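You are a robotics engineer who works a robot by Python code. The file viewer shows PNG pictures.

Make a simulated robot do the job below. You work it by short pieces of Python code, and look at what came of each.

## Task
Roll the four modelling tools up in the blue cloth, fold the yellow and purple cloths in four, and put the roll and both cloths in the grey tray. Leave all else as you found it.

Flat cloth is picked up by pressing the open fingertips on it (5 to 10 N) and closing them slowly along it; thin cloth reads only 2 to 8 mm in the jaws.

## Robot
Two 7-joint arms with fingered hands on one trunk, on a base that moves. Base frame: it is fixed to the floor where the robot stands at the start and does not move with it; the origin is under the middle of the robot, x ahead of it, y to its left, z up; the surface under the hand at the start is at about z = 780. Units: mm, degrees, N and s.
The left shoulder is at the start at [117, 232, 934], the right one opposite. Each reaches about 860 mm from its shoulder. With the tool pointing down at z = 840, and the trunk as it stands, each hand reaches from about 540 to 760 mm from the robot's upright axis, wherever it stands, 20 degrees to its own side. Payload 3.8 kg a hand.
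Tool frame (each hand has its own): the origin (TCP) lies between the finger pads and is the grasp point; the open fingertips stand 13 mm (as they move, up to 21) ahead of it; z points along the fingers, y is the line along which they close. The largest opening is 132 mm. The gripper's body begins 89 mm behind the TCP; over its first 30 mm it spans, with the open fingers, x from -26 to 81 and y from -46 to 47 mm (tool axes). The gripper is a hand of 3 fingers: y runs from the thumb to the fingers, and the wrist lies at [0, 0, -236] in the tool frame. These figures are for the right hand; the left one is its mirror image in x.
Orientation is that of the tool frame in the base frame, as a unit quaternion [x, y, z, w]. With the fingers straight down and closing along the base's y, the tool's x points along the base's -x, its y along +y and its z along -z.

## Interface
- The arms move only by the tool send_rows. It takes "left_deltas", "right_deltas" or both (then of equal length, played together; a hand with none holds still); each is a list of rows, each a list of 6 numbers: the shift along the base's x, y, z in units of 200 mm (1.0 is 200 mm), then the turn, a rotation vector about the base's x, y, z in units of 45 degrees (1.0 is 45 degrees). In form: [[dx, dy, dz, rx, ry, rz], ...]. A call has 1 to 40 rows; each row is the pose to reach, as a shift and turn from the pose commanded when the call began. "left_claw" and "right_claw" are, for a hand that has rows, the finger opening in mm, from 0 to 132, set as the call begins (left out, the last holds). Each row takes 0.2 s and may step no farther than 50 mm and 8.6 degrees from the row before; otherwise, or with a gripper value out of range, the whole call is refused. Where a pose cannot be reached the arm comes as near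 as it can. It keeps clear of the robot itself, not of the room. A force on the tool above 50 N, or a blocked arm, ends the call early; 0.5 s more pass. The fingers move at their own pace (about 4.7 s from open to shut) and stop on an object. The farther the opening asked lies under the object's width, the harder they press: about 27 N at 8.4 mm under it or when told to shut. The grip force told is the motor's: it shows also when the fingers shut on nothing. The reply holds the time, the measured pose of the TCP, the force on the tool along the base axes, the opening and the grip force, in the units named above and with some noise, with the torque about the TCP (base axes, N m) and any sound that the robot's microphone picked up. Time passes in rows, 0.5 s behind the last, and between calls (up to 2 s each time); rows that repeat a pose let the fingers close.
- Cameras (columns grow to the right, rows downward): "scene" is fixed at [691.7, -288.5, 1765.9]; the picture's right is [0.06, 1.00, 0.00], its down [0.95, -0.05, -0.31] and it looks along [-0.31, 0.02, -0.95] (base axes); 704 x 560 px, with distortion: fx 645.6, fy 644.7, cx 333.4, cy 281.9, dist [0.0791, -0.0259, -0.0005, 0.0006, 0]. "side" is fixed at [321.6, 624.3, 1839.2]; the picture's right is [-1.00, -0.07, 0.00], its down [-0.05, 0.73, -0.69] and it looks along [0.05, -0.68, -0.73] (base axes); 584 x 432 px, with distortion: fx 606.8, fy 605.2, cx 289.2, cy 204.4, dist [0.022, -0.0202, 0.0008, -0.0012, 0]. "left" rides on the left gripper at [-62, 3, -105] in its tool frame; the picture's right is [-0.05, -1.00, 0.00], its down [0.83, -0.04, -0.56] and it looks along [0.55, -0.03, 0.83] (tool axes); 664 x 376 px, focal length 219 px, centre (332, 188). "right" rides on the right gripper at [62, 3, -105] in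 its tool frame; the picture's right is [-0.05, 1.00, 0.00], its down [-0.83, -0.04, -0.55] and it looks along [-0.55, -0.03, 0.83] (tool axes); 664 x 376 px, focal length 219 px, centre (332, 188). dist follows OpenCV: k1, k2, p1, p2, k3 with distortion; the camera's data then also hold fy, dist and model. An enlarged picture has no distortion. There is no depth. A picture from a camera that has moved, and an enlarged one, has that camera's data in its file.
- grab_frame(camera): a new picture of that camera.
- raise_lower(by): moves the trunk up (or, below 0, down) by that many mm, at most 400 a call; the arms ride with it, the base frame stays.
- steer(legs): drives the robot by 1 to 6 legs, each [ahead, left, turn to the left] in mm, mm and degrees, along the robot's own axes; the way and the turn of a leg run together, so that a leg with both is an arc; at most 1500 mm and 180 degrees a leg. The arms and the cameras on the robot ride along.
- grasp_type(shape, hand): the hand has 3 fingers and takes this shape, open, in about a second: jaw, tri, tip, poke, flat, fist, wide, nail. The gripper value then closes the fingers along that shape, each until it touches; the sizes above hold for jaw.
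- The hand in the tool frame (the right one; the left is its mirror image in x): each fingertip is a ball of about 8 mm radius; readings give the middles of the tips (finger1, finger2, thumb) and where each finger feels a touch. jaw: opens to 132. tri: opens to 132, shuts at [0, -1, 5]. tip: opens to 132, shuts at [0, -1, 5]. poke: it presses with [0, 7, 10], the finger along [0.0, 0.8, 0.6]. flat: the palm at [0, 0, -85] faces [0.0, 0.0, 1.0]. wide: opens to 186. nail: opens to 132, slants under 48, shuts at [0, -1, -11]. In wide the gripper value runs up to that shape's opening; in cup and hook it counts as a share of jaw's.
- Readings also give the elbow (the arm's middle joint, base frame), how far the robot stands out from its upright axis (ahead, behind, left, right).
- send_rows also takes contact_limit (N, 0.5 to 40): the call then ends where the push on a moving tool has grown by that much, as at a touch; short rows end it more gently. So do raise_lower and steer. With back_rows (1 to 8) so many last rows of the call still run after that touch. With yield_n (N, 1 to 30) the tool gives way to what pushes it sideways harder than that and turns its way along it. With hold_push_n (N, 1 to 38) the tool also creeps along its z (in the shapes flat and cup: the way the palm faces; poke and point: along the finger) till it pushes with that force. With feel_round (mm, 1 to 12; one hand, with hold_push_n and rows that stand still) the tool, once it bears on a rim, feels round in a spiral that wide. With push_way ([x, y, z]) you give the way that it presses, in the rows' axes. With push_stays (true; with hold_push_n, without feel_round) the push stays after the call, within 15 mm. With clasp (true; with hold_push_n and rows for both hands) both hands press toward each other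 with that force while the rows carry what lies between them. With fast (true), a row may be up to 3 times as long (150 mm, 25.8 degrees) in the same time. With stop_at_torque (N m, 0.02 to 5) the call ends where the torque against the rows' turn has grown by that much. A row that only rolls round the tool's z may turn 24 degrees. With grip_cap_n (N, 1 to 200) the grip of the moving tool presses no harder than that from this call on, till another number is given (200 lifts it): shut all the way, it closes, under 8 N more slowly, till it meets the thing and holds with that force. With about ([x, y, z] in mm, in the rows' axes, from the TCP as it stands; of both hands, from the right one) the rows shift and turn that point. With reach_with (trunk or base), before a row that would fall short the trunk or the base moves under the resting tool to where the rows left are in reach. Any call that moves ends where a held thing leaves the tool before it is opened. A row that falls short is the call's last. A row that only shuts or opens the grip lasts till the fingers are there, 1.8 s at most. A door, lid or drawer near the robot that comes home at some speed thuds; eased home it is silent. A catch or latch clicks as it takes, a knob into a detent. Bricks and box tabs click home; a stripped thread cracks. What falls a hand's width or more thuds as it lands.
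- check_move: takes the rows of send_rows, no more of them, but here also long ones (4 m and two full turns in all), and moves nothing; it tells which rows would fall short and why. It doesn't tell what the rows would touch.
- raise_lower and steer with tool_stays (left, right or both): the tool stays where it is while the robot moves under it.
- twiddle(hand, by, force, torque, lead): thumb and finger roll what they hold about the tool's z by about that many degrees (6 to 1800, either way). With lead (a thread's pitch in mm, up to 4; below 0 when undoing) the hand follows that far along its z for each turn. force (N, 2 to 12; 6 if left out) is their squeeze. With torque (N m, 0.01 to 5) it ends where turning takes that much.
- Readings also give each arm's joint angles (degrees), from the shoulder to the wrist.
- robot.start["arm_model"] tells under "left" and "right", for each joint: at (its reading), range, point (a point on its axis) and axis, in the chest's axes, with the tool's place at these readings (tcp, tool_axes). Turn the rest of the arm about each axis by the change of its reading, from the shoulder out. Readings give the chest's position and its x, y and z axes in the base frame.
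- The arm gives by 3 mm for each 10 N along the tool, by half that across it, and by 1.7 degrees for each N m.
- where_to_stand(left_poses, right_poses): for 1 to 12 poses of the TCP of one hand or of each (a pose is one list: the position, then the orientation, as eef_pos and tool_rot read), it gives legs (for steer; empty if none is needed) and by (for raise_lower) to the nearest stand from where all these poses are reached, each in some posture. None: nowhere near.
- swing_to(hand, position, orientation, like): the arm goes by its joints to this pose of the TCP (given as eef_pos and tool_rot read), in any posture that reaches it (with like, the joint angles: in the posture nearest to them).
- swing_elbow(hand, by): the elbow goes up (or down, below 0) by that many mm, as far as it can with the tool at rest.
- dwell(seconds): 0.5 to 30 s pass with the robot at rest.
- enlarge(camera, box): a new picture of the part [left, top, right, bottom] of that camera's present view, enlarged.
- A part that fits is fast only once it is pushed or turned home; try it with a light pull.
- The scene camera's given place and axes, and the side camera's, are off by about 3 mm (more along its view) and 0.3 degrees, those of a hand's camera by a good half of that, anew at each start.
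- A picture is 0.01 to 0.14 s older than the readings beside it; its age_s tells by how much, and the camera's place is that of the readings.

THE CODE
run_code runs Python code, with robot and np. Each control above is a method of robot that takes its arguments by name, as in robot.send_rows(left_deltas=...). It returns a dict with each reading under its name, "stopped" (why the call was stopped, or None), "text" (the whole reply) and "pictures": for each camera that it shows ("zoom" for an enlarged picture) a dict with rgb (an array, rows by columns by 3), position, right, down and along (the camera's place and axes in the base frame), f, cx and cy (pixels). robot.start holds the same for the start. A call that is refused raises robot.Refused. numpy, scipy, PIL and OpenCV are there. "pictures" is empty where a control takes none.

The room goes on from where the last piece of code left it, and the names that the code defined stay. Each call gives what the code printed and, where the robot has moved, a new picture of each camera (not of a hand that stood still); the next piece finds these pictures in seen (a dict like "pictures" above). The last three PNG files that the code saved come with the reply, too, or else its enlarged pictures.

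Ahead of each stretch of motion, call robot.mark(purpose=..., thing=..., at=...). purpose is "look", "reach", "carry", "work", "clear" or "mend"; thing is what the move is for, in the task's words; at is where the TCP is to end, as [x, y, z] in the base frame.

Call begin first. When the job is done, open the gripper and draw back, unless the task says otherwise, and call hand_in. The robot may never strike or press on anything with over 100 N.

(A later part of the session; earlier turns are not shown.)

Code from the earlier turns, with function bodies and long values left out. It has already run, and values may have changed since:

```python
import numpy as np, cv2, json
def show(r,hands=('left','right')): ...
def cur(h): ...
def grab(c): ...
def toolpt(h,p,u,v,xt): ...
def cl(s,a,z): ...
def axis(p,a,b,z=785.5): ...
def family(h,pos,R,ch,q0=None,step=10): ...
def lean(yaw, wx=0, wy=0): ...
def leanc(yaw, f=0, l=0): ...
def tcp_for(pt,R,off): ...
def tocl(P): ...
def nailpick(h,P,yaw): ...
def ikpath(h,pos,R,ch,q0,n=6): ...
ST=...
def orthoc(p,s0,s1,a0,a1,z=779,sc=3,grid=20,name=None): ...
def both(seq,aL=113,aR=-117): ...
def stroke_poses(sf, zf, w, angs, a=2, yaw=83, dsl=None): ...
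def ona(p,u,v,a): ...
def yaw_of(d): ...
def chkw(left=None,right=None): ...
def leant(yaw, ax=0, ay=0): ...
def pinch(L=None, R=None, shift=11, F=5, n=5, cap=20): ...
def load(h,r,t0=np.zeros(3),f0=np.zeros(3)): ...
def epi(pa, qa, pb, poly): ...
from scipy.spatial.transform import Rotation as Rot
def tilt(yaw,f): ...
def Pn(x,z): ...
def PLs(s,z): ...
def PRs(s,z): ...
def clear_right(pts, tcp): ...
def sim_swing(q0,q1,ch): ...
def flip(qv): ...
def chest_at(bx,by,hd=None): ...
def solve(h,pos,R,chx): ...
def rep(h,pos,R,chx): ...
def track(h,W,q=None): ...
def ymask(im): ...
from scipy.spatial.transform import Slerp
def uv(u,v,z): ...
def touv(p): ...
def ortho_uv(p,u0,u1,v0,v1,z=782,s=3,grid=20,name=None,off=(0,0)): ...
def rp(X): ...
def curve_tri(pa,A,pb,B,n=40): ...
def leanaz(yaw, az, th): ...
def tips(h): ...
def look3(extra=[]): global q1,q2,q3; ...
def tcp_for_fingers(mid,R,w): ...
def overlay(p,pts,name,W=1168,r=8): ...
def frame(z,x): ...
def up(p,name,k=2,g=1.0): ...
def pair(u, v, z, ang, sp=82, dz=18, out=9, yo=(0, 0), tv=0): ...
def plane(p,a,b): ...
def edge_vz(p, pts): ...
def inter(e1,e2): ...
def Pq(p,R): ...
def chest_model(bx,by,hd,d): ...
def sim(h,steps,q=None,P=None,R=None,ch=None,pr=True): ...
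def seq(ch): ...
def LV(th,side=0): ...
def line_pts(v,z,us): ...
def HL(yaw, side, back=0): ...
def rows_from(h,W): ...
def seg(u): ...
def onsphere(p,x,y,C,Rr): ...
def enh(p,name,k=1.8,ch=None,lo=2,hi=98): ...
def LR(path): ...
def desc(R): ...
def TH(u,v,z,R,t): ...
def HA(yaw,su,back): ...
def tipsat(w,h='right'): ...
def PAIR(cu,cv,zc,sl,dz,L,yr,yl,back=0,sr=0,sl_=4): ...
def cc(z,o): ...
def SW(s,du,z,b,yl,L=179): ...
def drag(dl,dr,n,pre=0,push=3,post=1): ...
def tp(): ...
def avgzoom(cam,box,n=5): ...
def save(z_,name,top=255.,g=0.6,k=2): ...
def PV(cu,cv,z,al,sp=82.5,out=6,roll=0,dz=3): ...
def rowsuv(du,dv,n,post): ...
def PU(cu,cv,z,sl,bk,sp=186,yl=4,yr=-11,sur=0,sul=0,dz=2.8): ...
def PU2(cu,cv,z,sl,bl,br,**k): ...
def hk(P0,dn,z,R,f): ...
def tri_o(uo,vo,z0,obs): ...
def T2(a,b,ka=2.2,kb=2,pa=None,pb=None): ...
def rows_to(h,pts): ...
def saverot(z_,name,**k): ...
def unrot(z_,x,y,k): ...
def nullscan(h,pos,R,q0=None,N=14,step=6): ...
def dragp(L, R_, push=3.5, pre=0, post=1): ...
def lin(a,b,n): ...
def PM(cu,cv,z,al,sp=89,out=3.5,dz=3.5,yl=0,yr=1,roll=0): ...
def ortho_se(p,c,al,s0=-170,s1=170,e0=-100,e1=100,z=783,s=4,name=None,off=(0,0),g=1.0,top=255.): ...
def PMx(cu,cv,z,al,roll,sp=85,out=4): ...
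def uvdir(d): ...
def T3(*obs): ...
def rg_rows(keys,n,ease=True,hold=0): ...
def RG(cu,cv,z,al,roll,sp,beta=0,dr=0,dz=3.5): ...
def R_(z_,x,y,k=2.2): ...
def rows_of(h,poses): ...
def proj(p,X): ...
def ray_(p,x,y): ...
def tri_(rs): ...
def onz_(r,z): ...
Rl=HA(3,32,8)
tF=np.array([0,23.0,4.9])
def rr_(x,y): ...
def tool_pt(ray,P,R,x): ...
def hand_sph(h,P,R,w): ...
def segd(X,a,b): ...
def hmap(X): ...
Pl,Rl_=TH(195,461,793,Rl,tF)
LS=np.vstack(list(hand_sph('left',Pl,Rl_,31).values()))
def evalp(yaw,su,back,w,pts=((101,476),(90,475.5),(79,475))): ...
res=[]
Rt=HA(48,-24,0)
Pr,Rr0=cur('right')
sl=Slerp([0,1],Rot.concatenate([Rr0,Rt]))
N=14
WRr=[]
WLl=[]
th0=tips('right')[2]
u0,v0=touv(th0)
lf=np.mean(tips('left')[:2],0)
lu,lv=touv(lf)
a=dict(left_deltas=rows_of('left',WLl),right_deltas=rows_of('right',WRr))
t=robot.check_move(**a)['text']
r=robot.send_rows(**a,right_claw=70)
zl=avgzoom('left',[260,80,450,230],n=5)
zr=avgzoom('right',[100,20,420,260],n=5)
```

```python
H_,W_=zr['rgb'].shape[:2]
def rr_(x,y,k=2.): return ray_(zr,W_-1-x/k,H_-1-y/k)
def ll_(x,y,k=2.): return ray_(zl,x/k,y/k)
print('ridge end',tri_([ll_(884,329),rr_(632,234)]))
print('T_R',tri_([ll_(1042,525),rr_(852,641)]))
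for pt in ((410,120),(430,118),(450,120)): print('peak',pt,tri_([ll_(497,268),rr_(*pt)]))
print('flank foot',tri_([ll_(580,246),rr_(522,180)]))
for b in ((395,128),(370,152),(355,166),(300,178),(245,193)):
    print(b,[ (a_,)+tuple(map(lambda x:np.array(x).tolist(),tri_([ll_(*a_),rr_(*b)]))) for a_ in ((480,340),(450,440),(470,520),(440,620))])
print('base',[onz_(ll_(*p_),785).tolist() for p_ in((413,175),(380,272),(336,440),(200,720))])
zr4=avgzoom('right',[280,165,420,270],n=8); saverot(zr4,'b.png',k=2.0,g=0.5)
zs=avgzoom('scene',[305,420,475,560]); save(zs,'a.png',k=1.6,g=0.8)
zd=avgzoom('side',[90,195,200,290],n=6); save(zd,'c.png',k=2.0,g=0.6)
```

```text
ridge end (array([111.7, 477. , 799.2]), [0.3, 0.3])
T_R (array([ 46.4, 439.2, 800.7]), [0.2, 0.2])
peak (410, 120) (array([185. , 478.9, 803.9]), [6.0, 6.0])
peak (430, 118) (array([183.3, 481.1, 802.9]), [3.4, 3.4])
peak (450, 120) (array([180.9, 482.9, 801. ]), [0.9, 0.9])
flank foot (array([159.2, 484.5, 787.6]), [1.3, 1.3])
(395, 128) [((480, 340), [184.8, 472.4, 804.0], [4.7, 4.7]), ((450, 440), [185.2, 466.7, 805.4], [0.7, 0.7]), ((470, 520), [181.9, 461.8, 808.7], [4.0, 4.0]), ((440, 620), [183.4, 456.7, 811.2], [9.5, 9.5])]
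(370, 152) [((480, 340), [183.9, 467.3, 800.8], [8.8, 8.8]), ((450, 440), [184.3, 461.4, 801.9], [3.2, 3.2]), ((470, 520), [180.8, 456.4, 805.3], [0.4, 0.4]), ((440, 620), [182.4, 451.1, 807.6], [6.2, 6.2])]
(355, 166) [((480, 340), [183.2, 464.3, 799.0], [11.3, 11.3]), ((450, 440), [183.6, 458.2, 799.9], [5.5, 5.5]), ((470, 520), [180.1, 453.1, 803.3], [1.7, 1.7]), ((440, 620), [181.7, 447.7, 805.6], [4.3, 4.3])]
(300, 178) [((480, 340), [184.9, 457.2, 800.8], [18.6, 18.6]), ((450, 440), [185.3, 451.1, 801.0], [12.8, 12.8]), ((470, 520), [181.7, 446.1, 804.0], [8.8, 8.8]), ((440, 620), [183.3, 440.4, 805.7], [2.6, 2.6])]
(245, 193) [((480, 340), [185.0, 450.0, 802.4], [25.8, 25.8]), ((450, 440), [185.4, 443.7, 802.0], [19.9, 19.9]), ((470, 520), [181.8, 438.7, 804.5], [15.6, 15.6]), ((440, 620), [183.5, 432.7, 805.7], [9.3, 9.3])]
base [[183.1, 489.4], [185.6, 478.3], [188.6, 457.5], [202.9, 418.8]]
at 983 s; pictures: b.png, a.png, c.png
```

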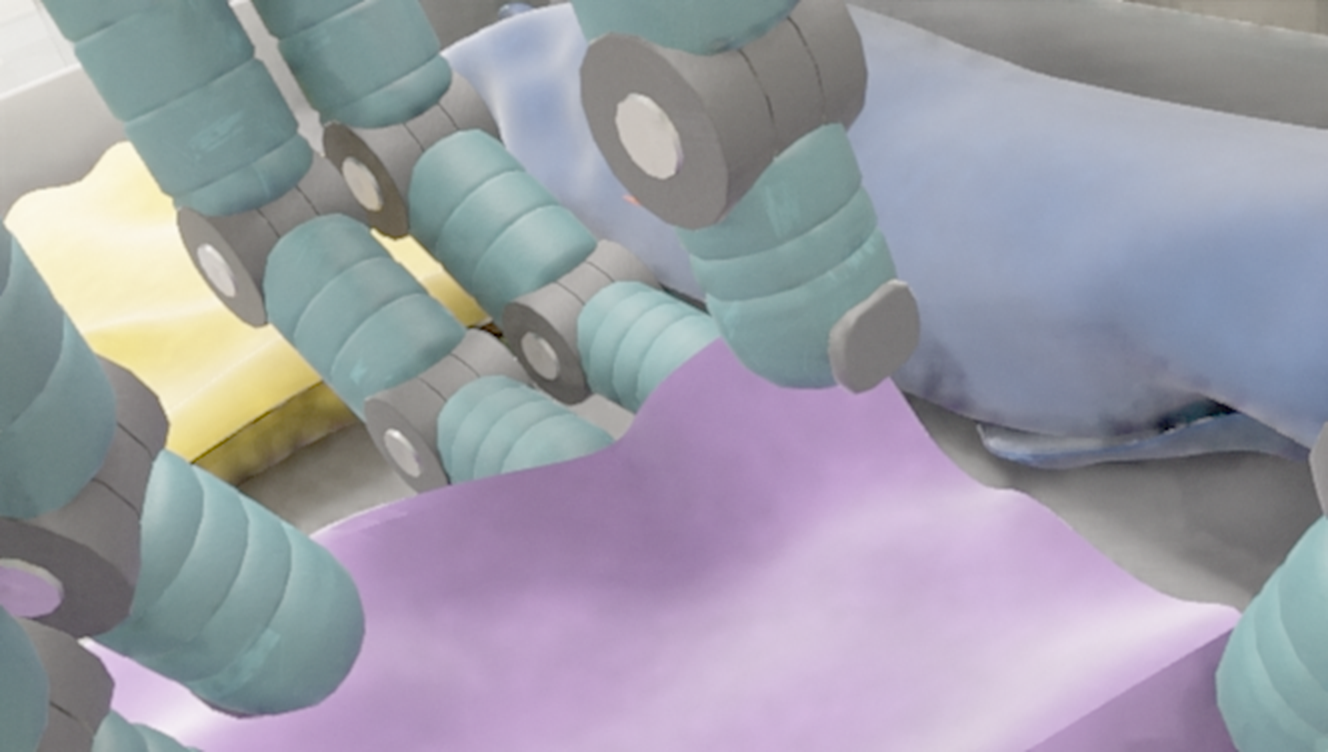

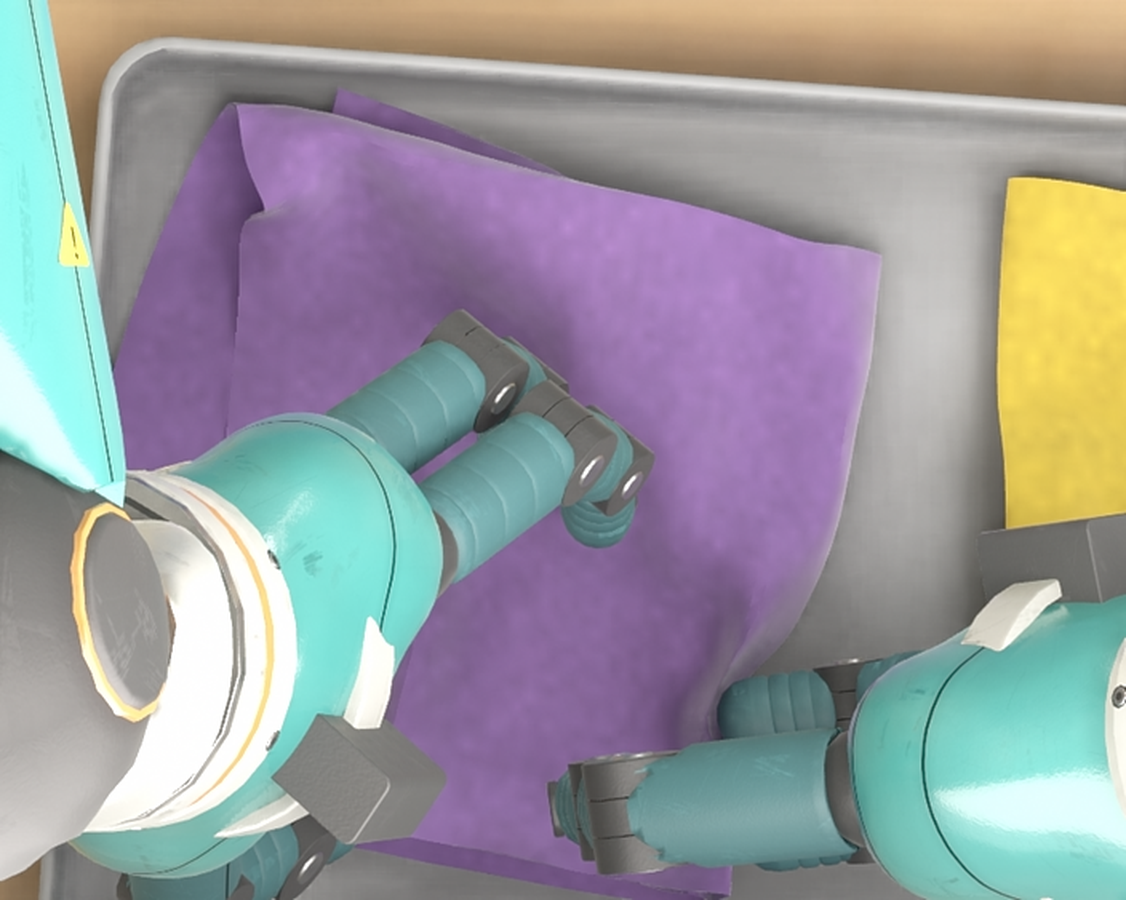

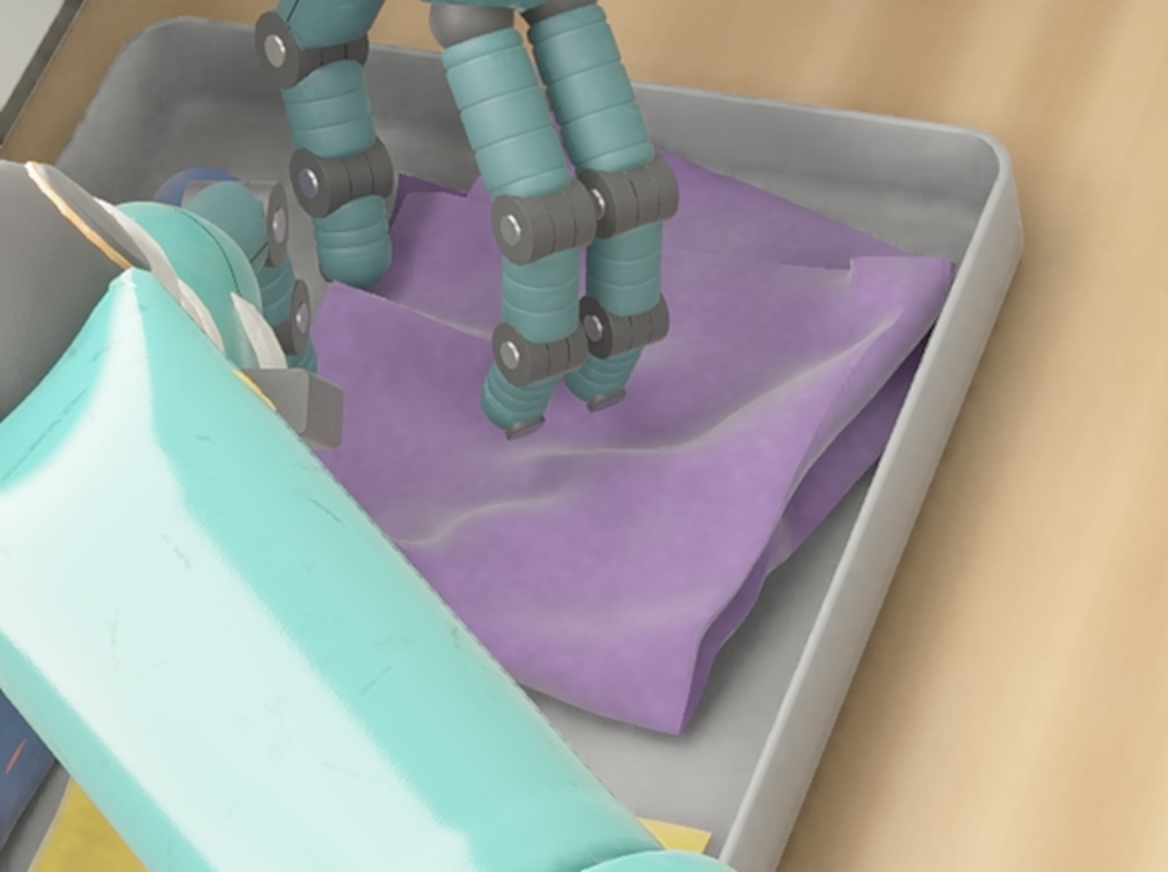

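```python
def drow(du,dv,dz): return [float(x) for x in np.r_[(uvdir([du,dv])+[0,0,dz])/200,0,0,0]]
rows=[drow(-6,-1.5,3),drow(-12,-3,4),drow(-12,-3,2)]+[drow(-12,-3,0)]*5
robot.mark(purpose='work',thing='purple cloth',at=[float(x) for x in cur('right')[0]+uvdir([-12,-3])+[0,0,-7]])
r=robot.send_rows(right_deltas=rows,hold_push_n=3.5,push_way=[0,0,-1],push_stays=True); ST.update(r); show(r); tp()
zr=avgzoom('right',[100,20,420,260],n=5); saverot(zr,'b.png',k=2.0,g=0.6)
im=ortho_uv(dict(zr,rgb=(np.clip(zr['rgb']/255,0,1)**0.6*255).astype(np.uint8)),30,170,400,540,z=788,s=7,grid=10,name='c.png')
```

```text
t 984.9 stopped None
left pos [760.6, -186.0, 809.6] z [ 0.06 -0.54 -0.84] y [-0.04  0.84 -0.54] w 31.3 gf 0.0 F [-0.5, 0.0, -0.5] elb [513.0, 129.1, 998.3] q [119, 22, -64, 30, -80, 68, -46]
right pos [726.1, -248.3, 807.3] z [ 0.05  0.4  -0.92] y [-0.75  0.62  0.23] w 69.1 gf 0.0 F [-1.5, 0.4, 3.7] elb [416.0, -352.2, 1012.9] q [116, 44, -71, 37, -69, 86, 49]
left [[195.1, 472.9, 793.5], [190.7, 449.3, 792.6], [154.1, 467.2, 819.6]]
right [[125.4, 394.5, 809.1], [143.7, 408.1, 816.7], [89.5, 472.3, 793.9]]
at 985 s; pictures: scene, right, side, b.png, c.png
```

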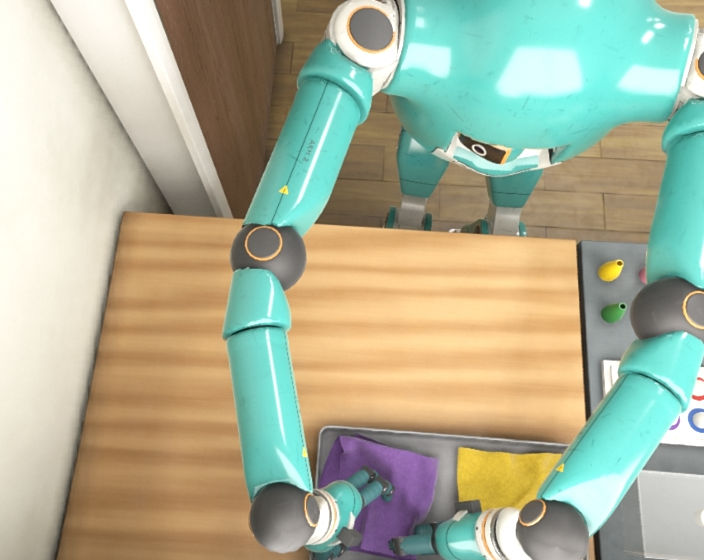

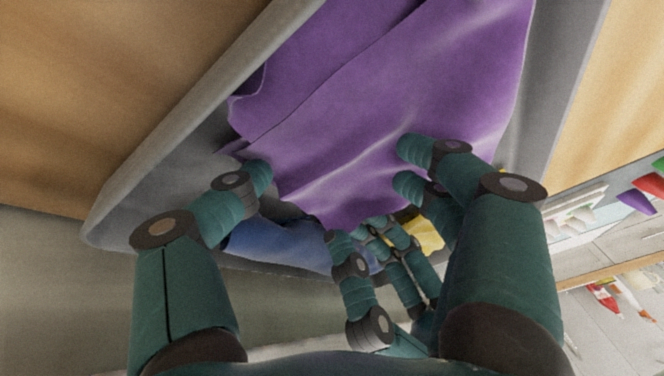

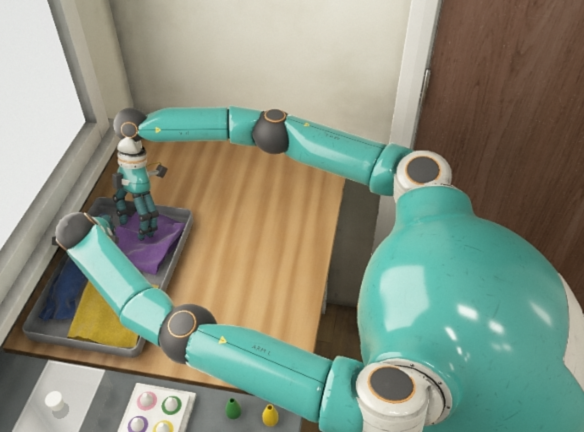

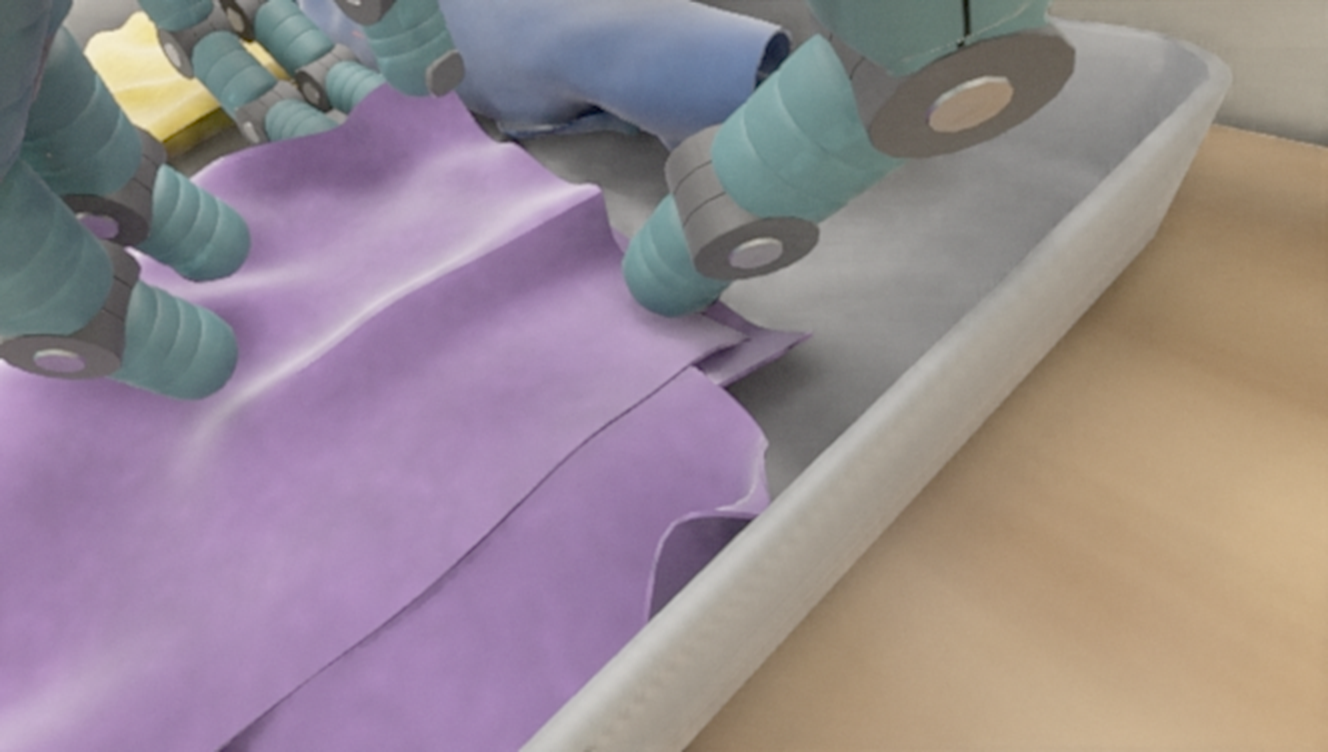

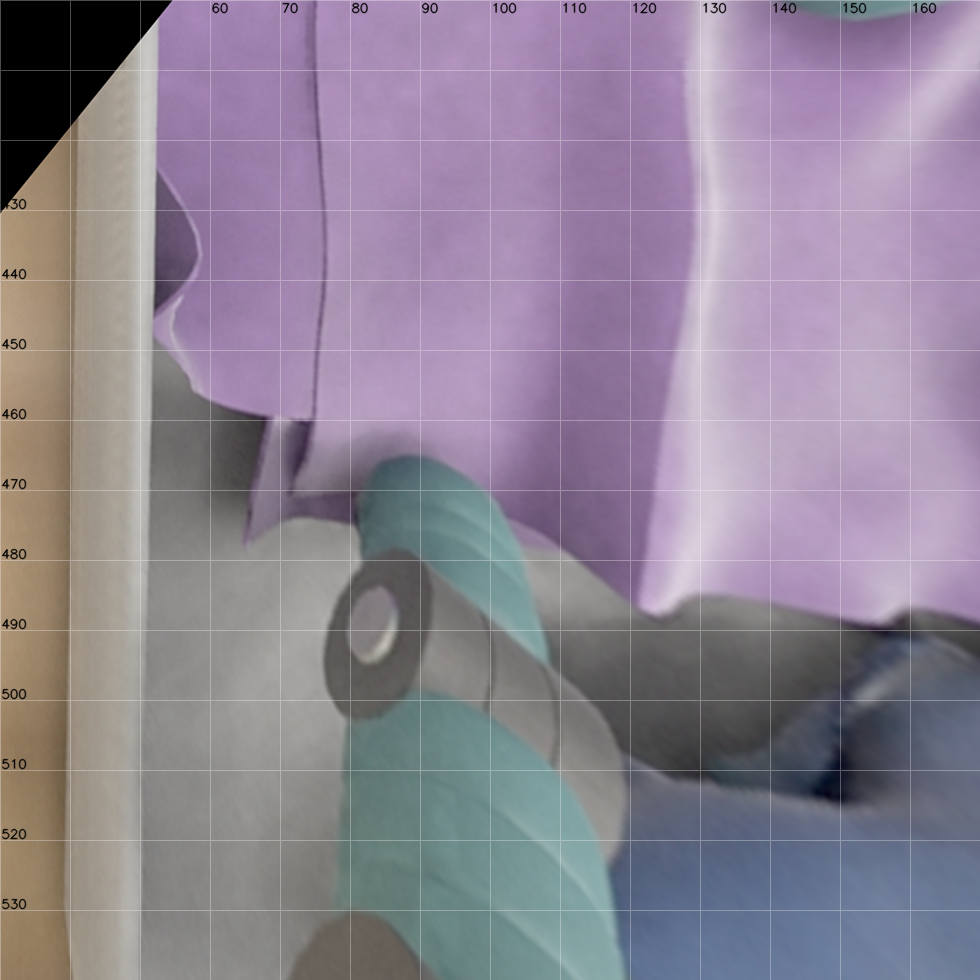

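```python
Pl,Rl=cur('left'); lf=np.mean(tips('left')[:2],0); lu,lv=touv(lf); print(lu,lv,lf[2])
W=[]
for k in range(1,9):
    w=max(1.0,31.3-5.6*k); e=min(1,k/4.)
    W.append(TH(lu+1.0*e,lv,lf[2]+(791.3-lf[2])*e,Rl,np.array([0,8+w/2,4.9])))
rows=rows_of('left',W); t=robot.check_move(left_deltas=rows)['text']; print(t[:60])
if 'every row is in reach' in t:
    r=robot.send_rows(left_deltas=rows,left_claw=0); ST.update(r); show(r); tp()
    zl=avgzoom('left',[260,80,450,230],n=5); save(zl,'a.png',k=2.0,g=0.7)
    zr=avgzoom('right',[100,20,420,260],n=5); saverot(zr,'b.png',k=2.0,g=0.6)
    im=ortho_uv(dict(zr,rgb=(np.clip(zr['rgb']/255,0,1)**0.6*255).astype(np.uint8)),30,170,400,540,z=788,s=7,grid=10,name='c.png')
```

```text
192.85939068632652 461.07400135439957 793.0787861441745
every row is in reach
left fingertips at the last pose, as n
t 987.0 stopped None
left pos [760.5, -172.5, 801.1] z [ 0.06 -0.54 -0.84] y [-0.04  0.84 -0.55] w 0.0 gf 20.0 F [-0.6, 0.0, 0.3] elb [519.0, 150.9, 990.2] q [117, 25, -64, 36, -80, 67, -44]
right pos [726.0, -248.0, 807.7] z [ 0.05  0.4  -0.91] y [-0.75  0.62  0.23] w 70.6 gf 0.1 F [-1.8, 0.8, 3.6] elb [416.0, -352.2, 1012.9] q [116, 44, -71, 37, -69, 86, 49]
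left [[191.7, 473.3, 792.6], [186.3, 450.3, 793.6], [180.3, 463.1, 801.8]]
right [[125.7, 394.4, 809.4], [144.0, 407.9, 817.1], [89.2, 473.6, 793.6]]
at 987 s; pictures: scene, left, side, a.png, b.png, c.png
```

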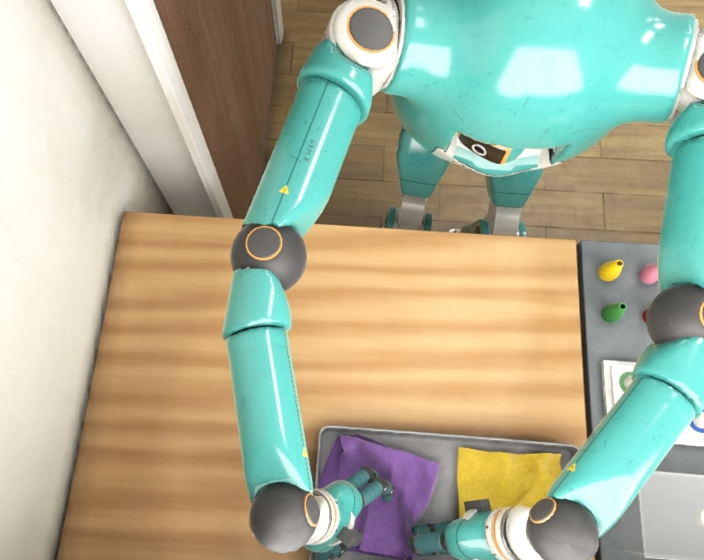

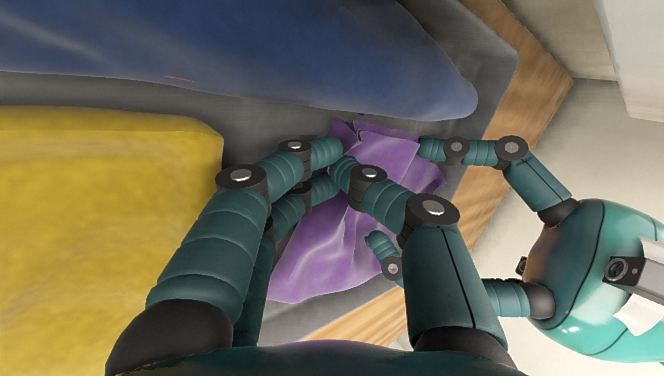

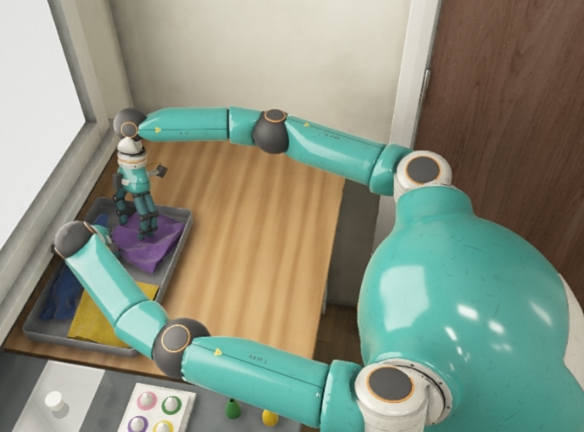

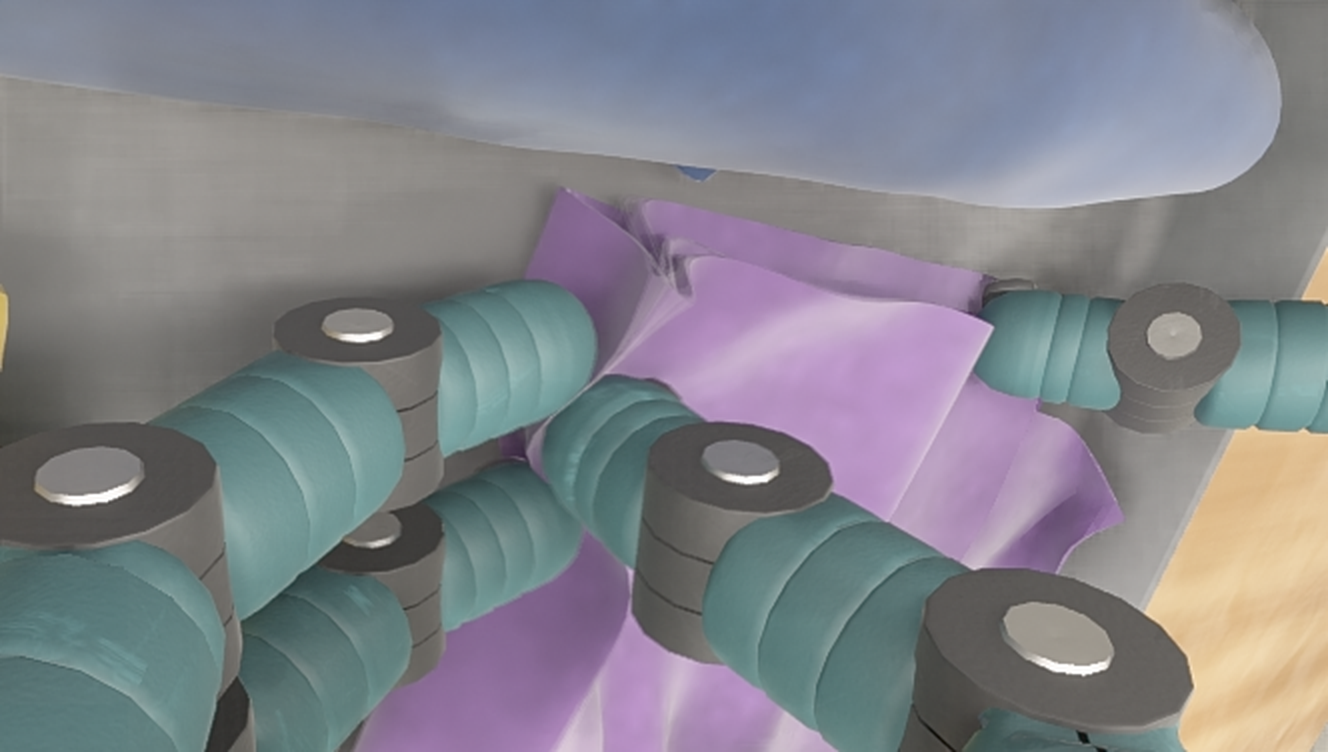

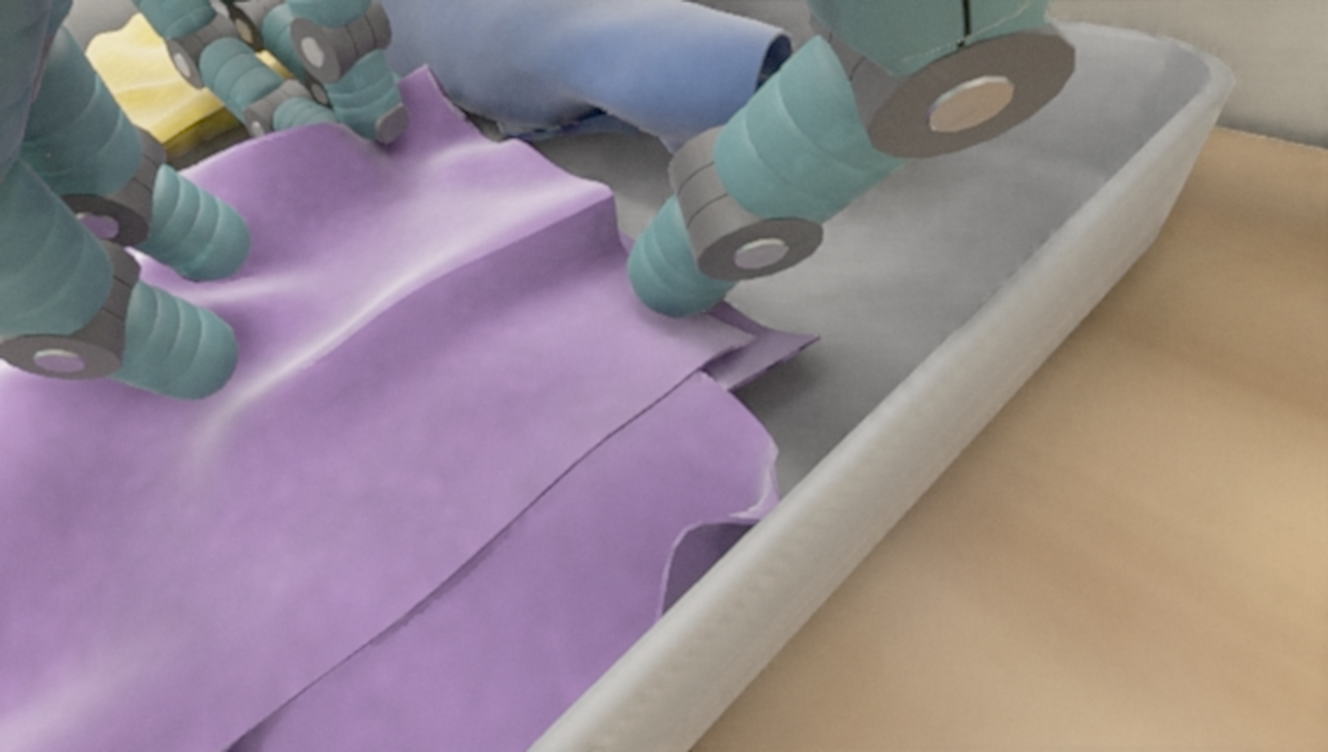

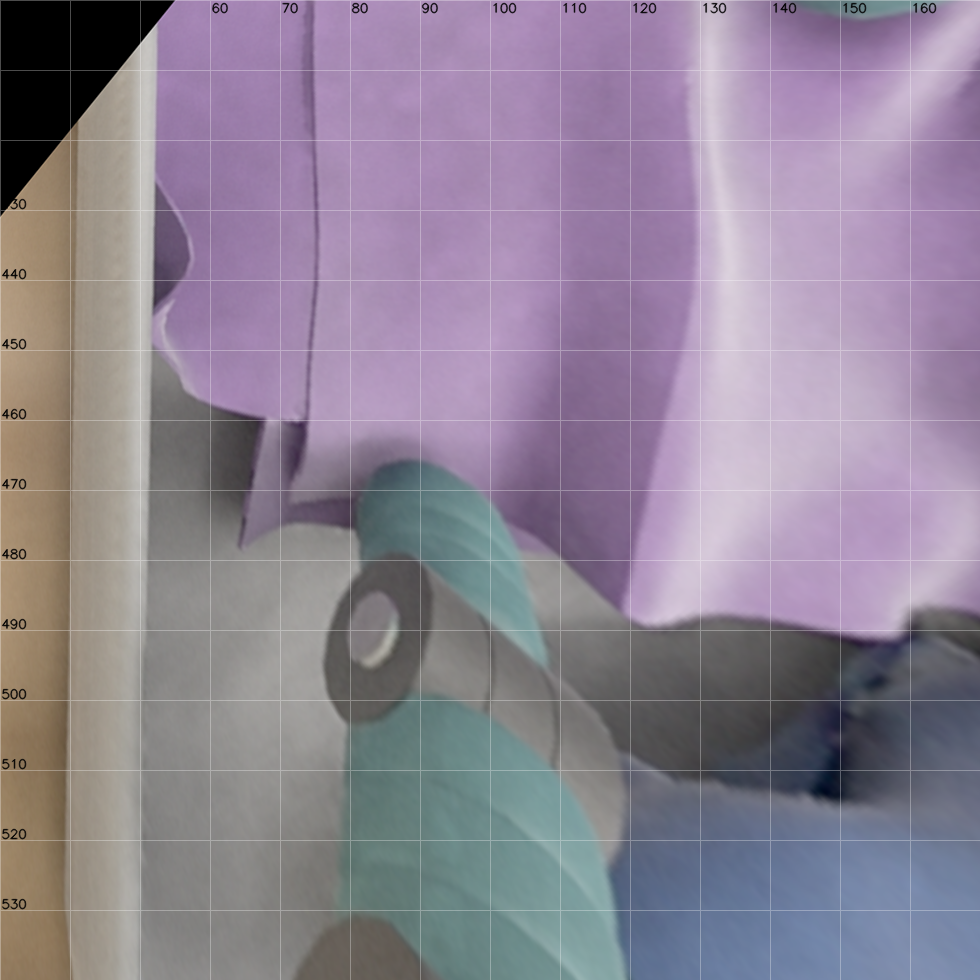

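```python
rows=[drow(2*k,0.15*k,0.15*k) for k in range(1,7)]
robot.mark(purpose='work',thing='purple cloth',at=[float(x) for x in cur('left')[0]+uvdir([12,1])])
r=robot.send_rows(left_deltas=rows); ST.update(r); show(r); tp()
def looks():
    global zl,zr
    zl=avgzoom('left',[260,80,450,230],n=5); save(zl,'a.png',k=2.0,g=0.7)
    zr=avgzoom('right',[100,20,420,260],n=5); saverot(zr,'b.png',k=2.0,g=0.6)
    ortho_uv(dict(zr,rgb=(np.clip(zr['rgb']/255,0,1)**0.6*255).astype(np.uint8)),30,170,400,540,z=788,s=7,grid=10,name='c.png')
looks()
```

```text
t 988.7 stopped None
left pos [762.7, -161.2, 801.4] z [ 0.06 -0.54 -0.84] y [-0.04  0.84 -0.55] w 0.0 gf 19.6 F [-0.4, -0.1, -0.6] elb [521.8, 162.9, 989.1] q [116, 27, -64, 39, -80, 67, -44]
right pos [726.1, -248.0, 807.7] z [ 0.05  0.4  -0.92] y [-0.75  0.62  0.23] w 70.6 gf 0.0 F [-2.0, 0.9, 3.7] elb [416.0, -352.2, 1012.9] q [116, 44, -71, 37, -69, 86, 49]
left [[203.6, 474.3, 794.8], [197.7, 451.1, 795.2], [193.6, 464.7, 801.8]]
right [[125.7, 394.5, 809.5], [144.0, 408.0, 817.1], [89.2, 473.6, 793.6]]
at 989 s; pictures: scene, left, side, a.png, b.png, c.png
```

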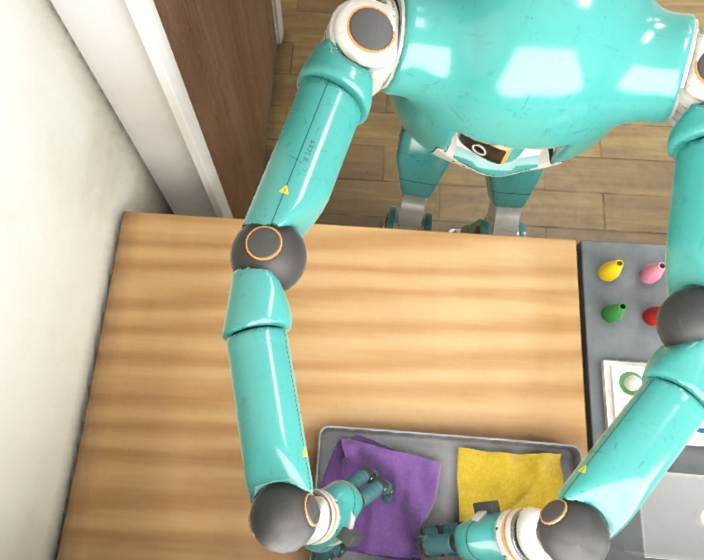

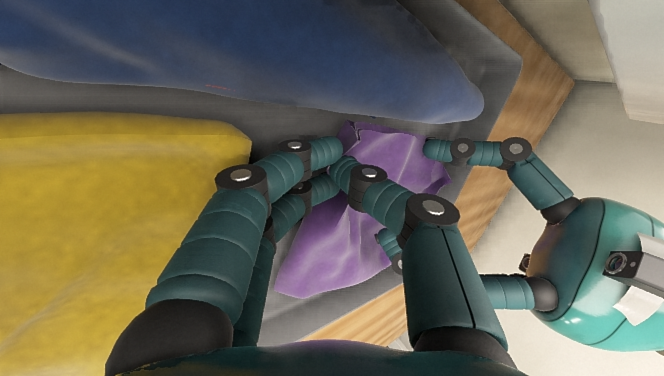

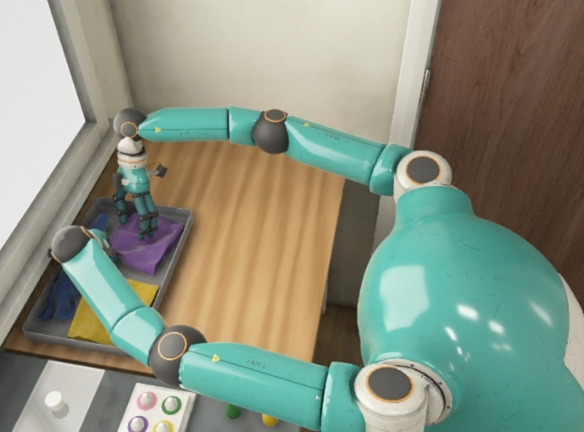

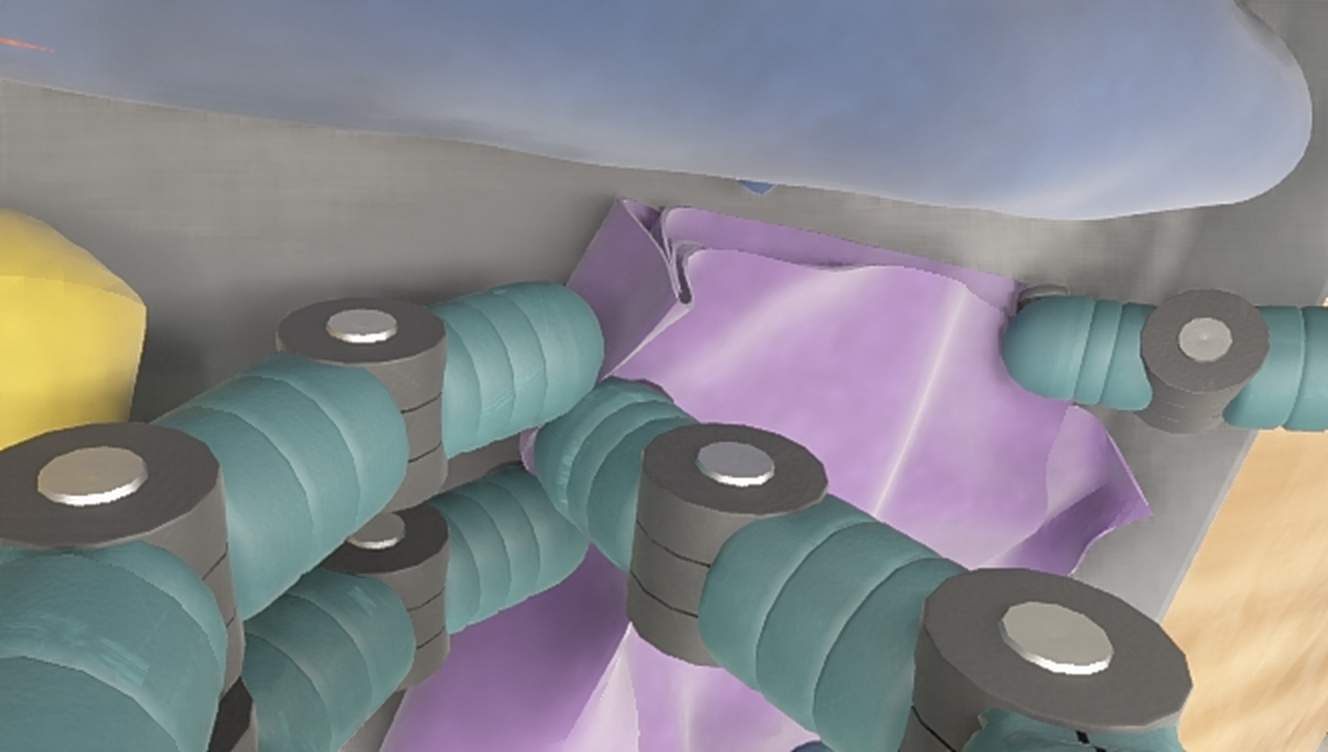

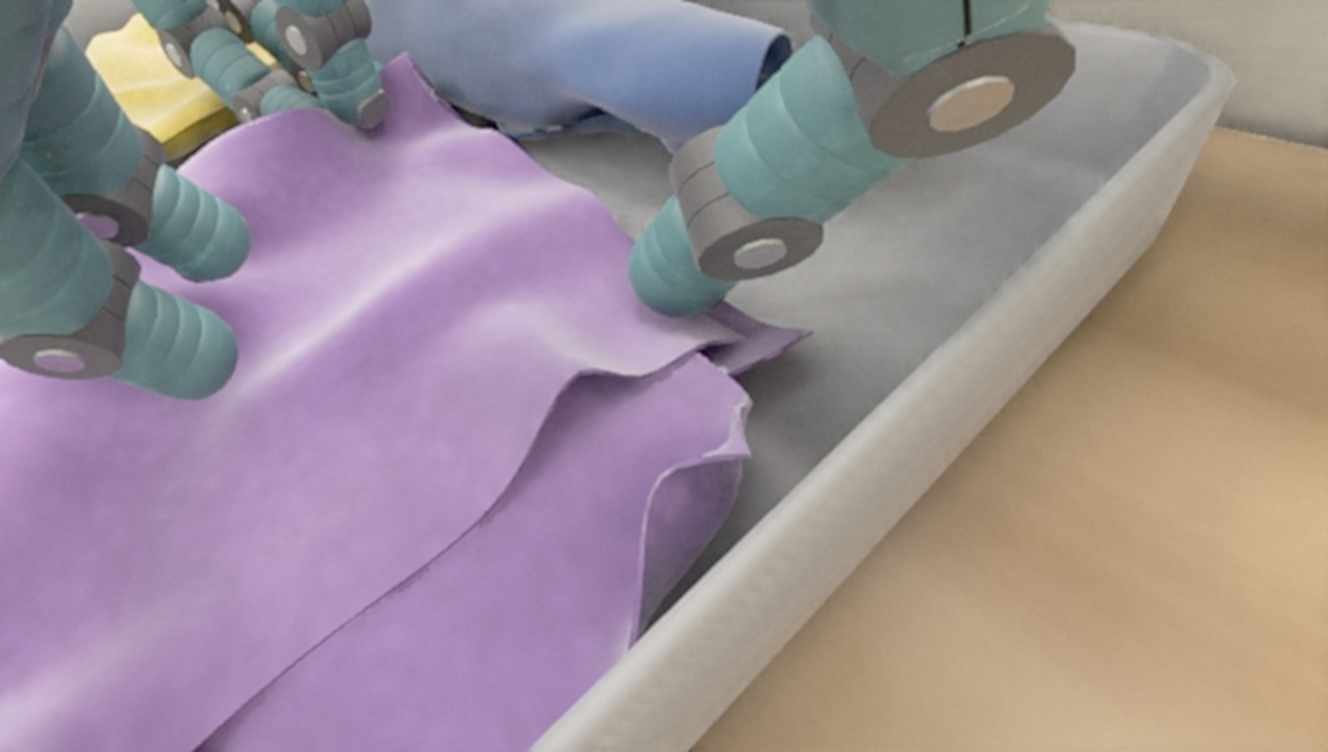

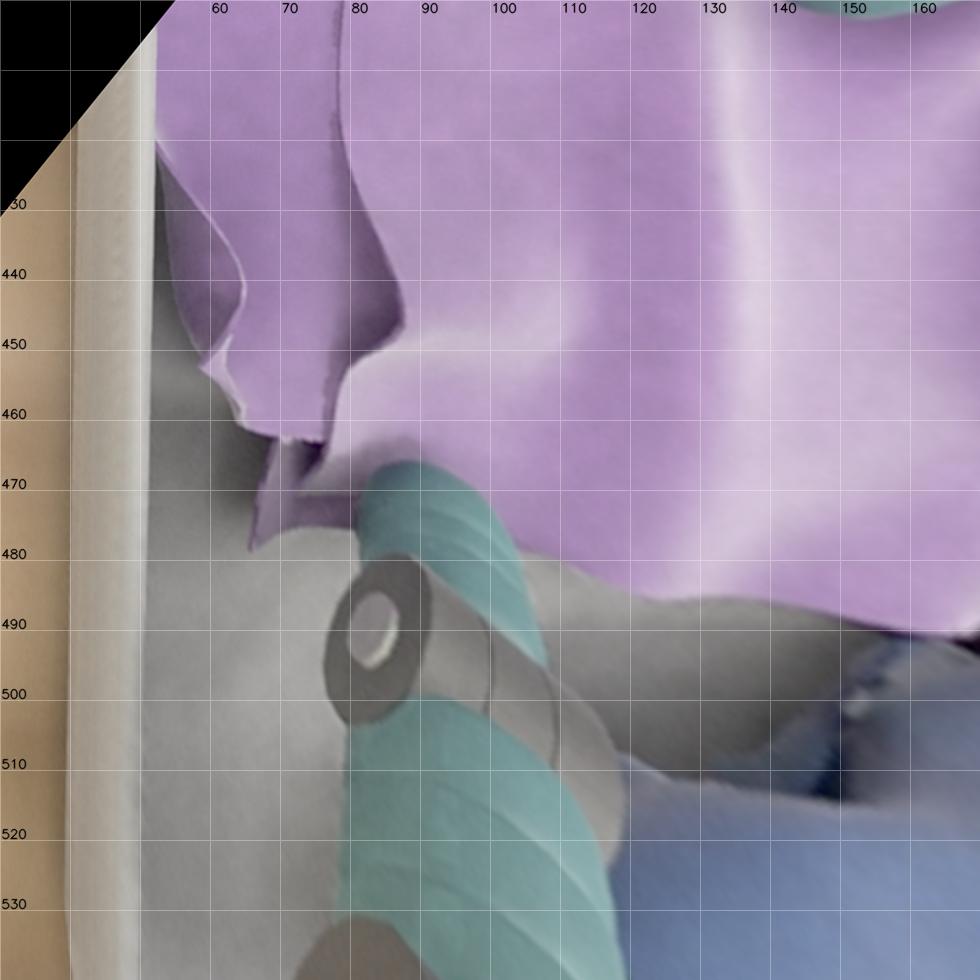

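```python
H_,W_=zr['rgb'].shape[:2]
print('T_R before',tri_([ll_(1150,517),rr_(750,456)]))
rows=[drow(1.5*k,0,0) for k in range(1,5)]
r=robot.send_rows(left_deltas=rows); ST.update(r); show(r); tp()
looks()
```

```text
T_R before (array([ 52.7, 443.1, 803.1]), [0.4, 0.4])
t 989.8 stopped None
left pos [763.6, -154.6, 801.7] z [ 0.07 -0.54 -0.84] y [-0.04  0.84 -0.55] w 0.0 gf 19.9 F [-0.4, -0.3, -0.6] elb [523.9, 170.8, 987.9] q [116, 28, -64, 40, -80, 67, -43]
right pos [726.2, -248.0, 807.6] z [ 0.05  0.4  -0.91] y [-0.75  0.62  0.23] w 70.2 gf 0.2 F [-1.5, 0.6, 3.3] elb [416.0, -352.2, 1012.9] q [116, 44, -71, 37, -69, 86, 49]
left [[210.3, 474.4, 795.1], [204.3, 451.2, 795.5], [200.3, 464.8, 802.1]]
right [[125.7, 394.6, 809.3], [144.0, 408.1, 817.0], [89.2, 473.8, 793.5]]
at 990 s; pictures: scene, left, side, a.png, b.png, c.png
```

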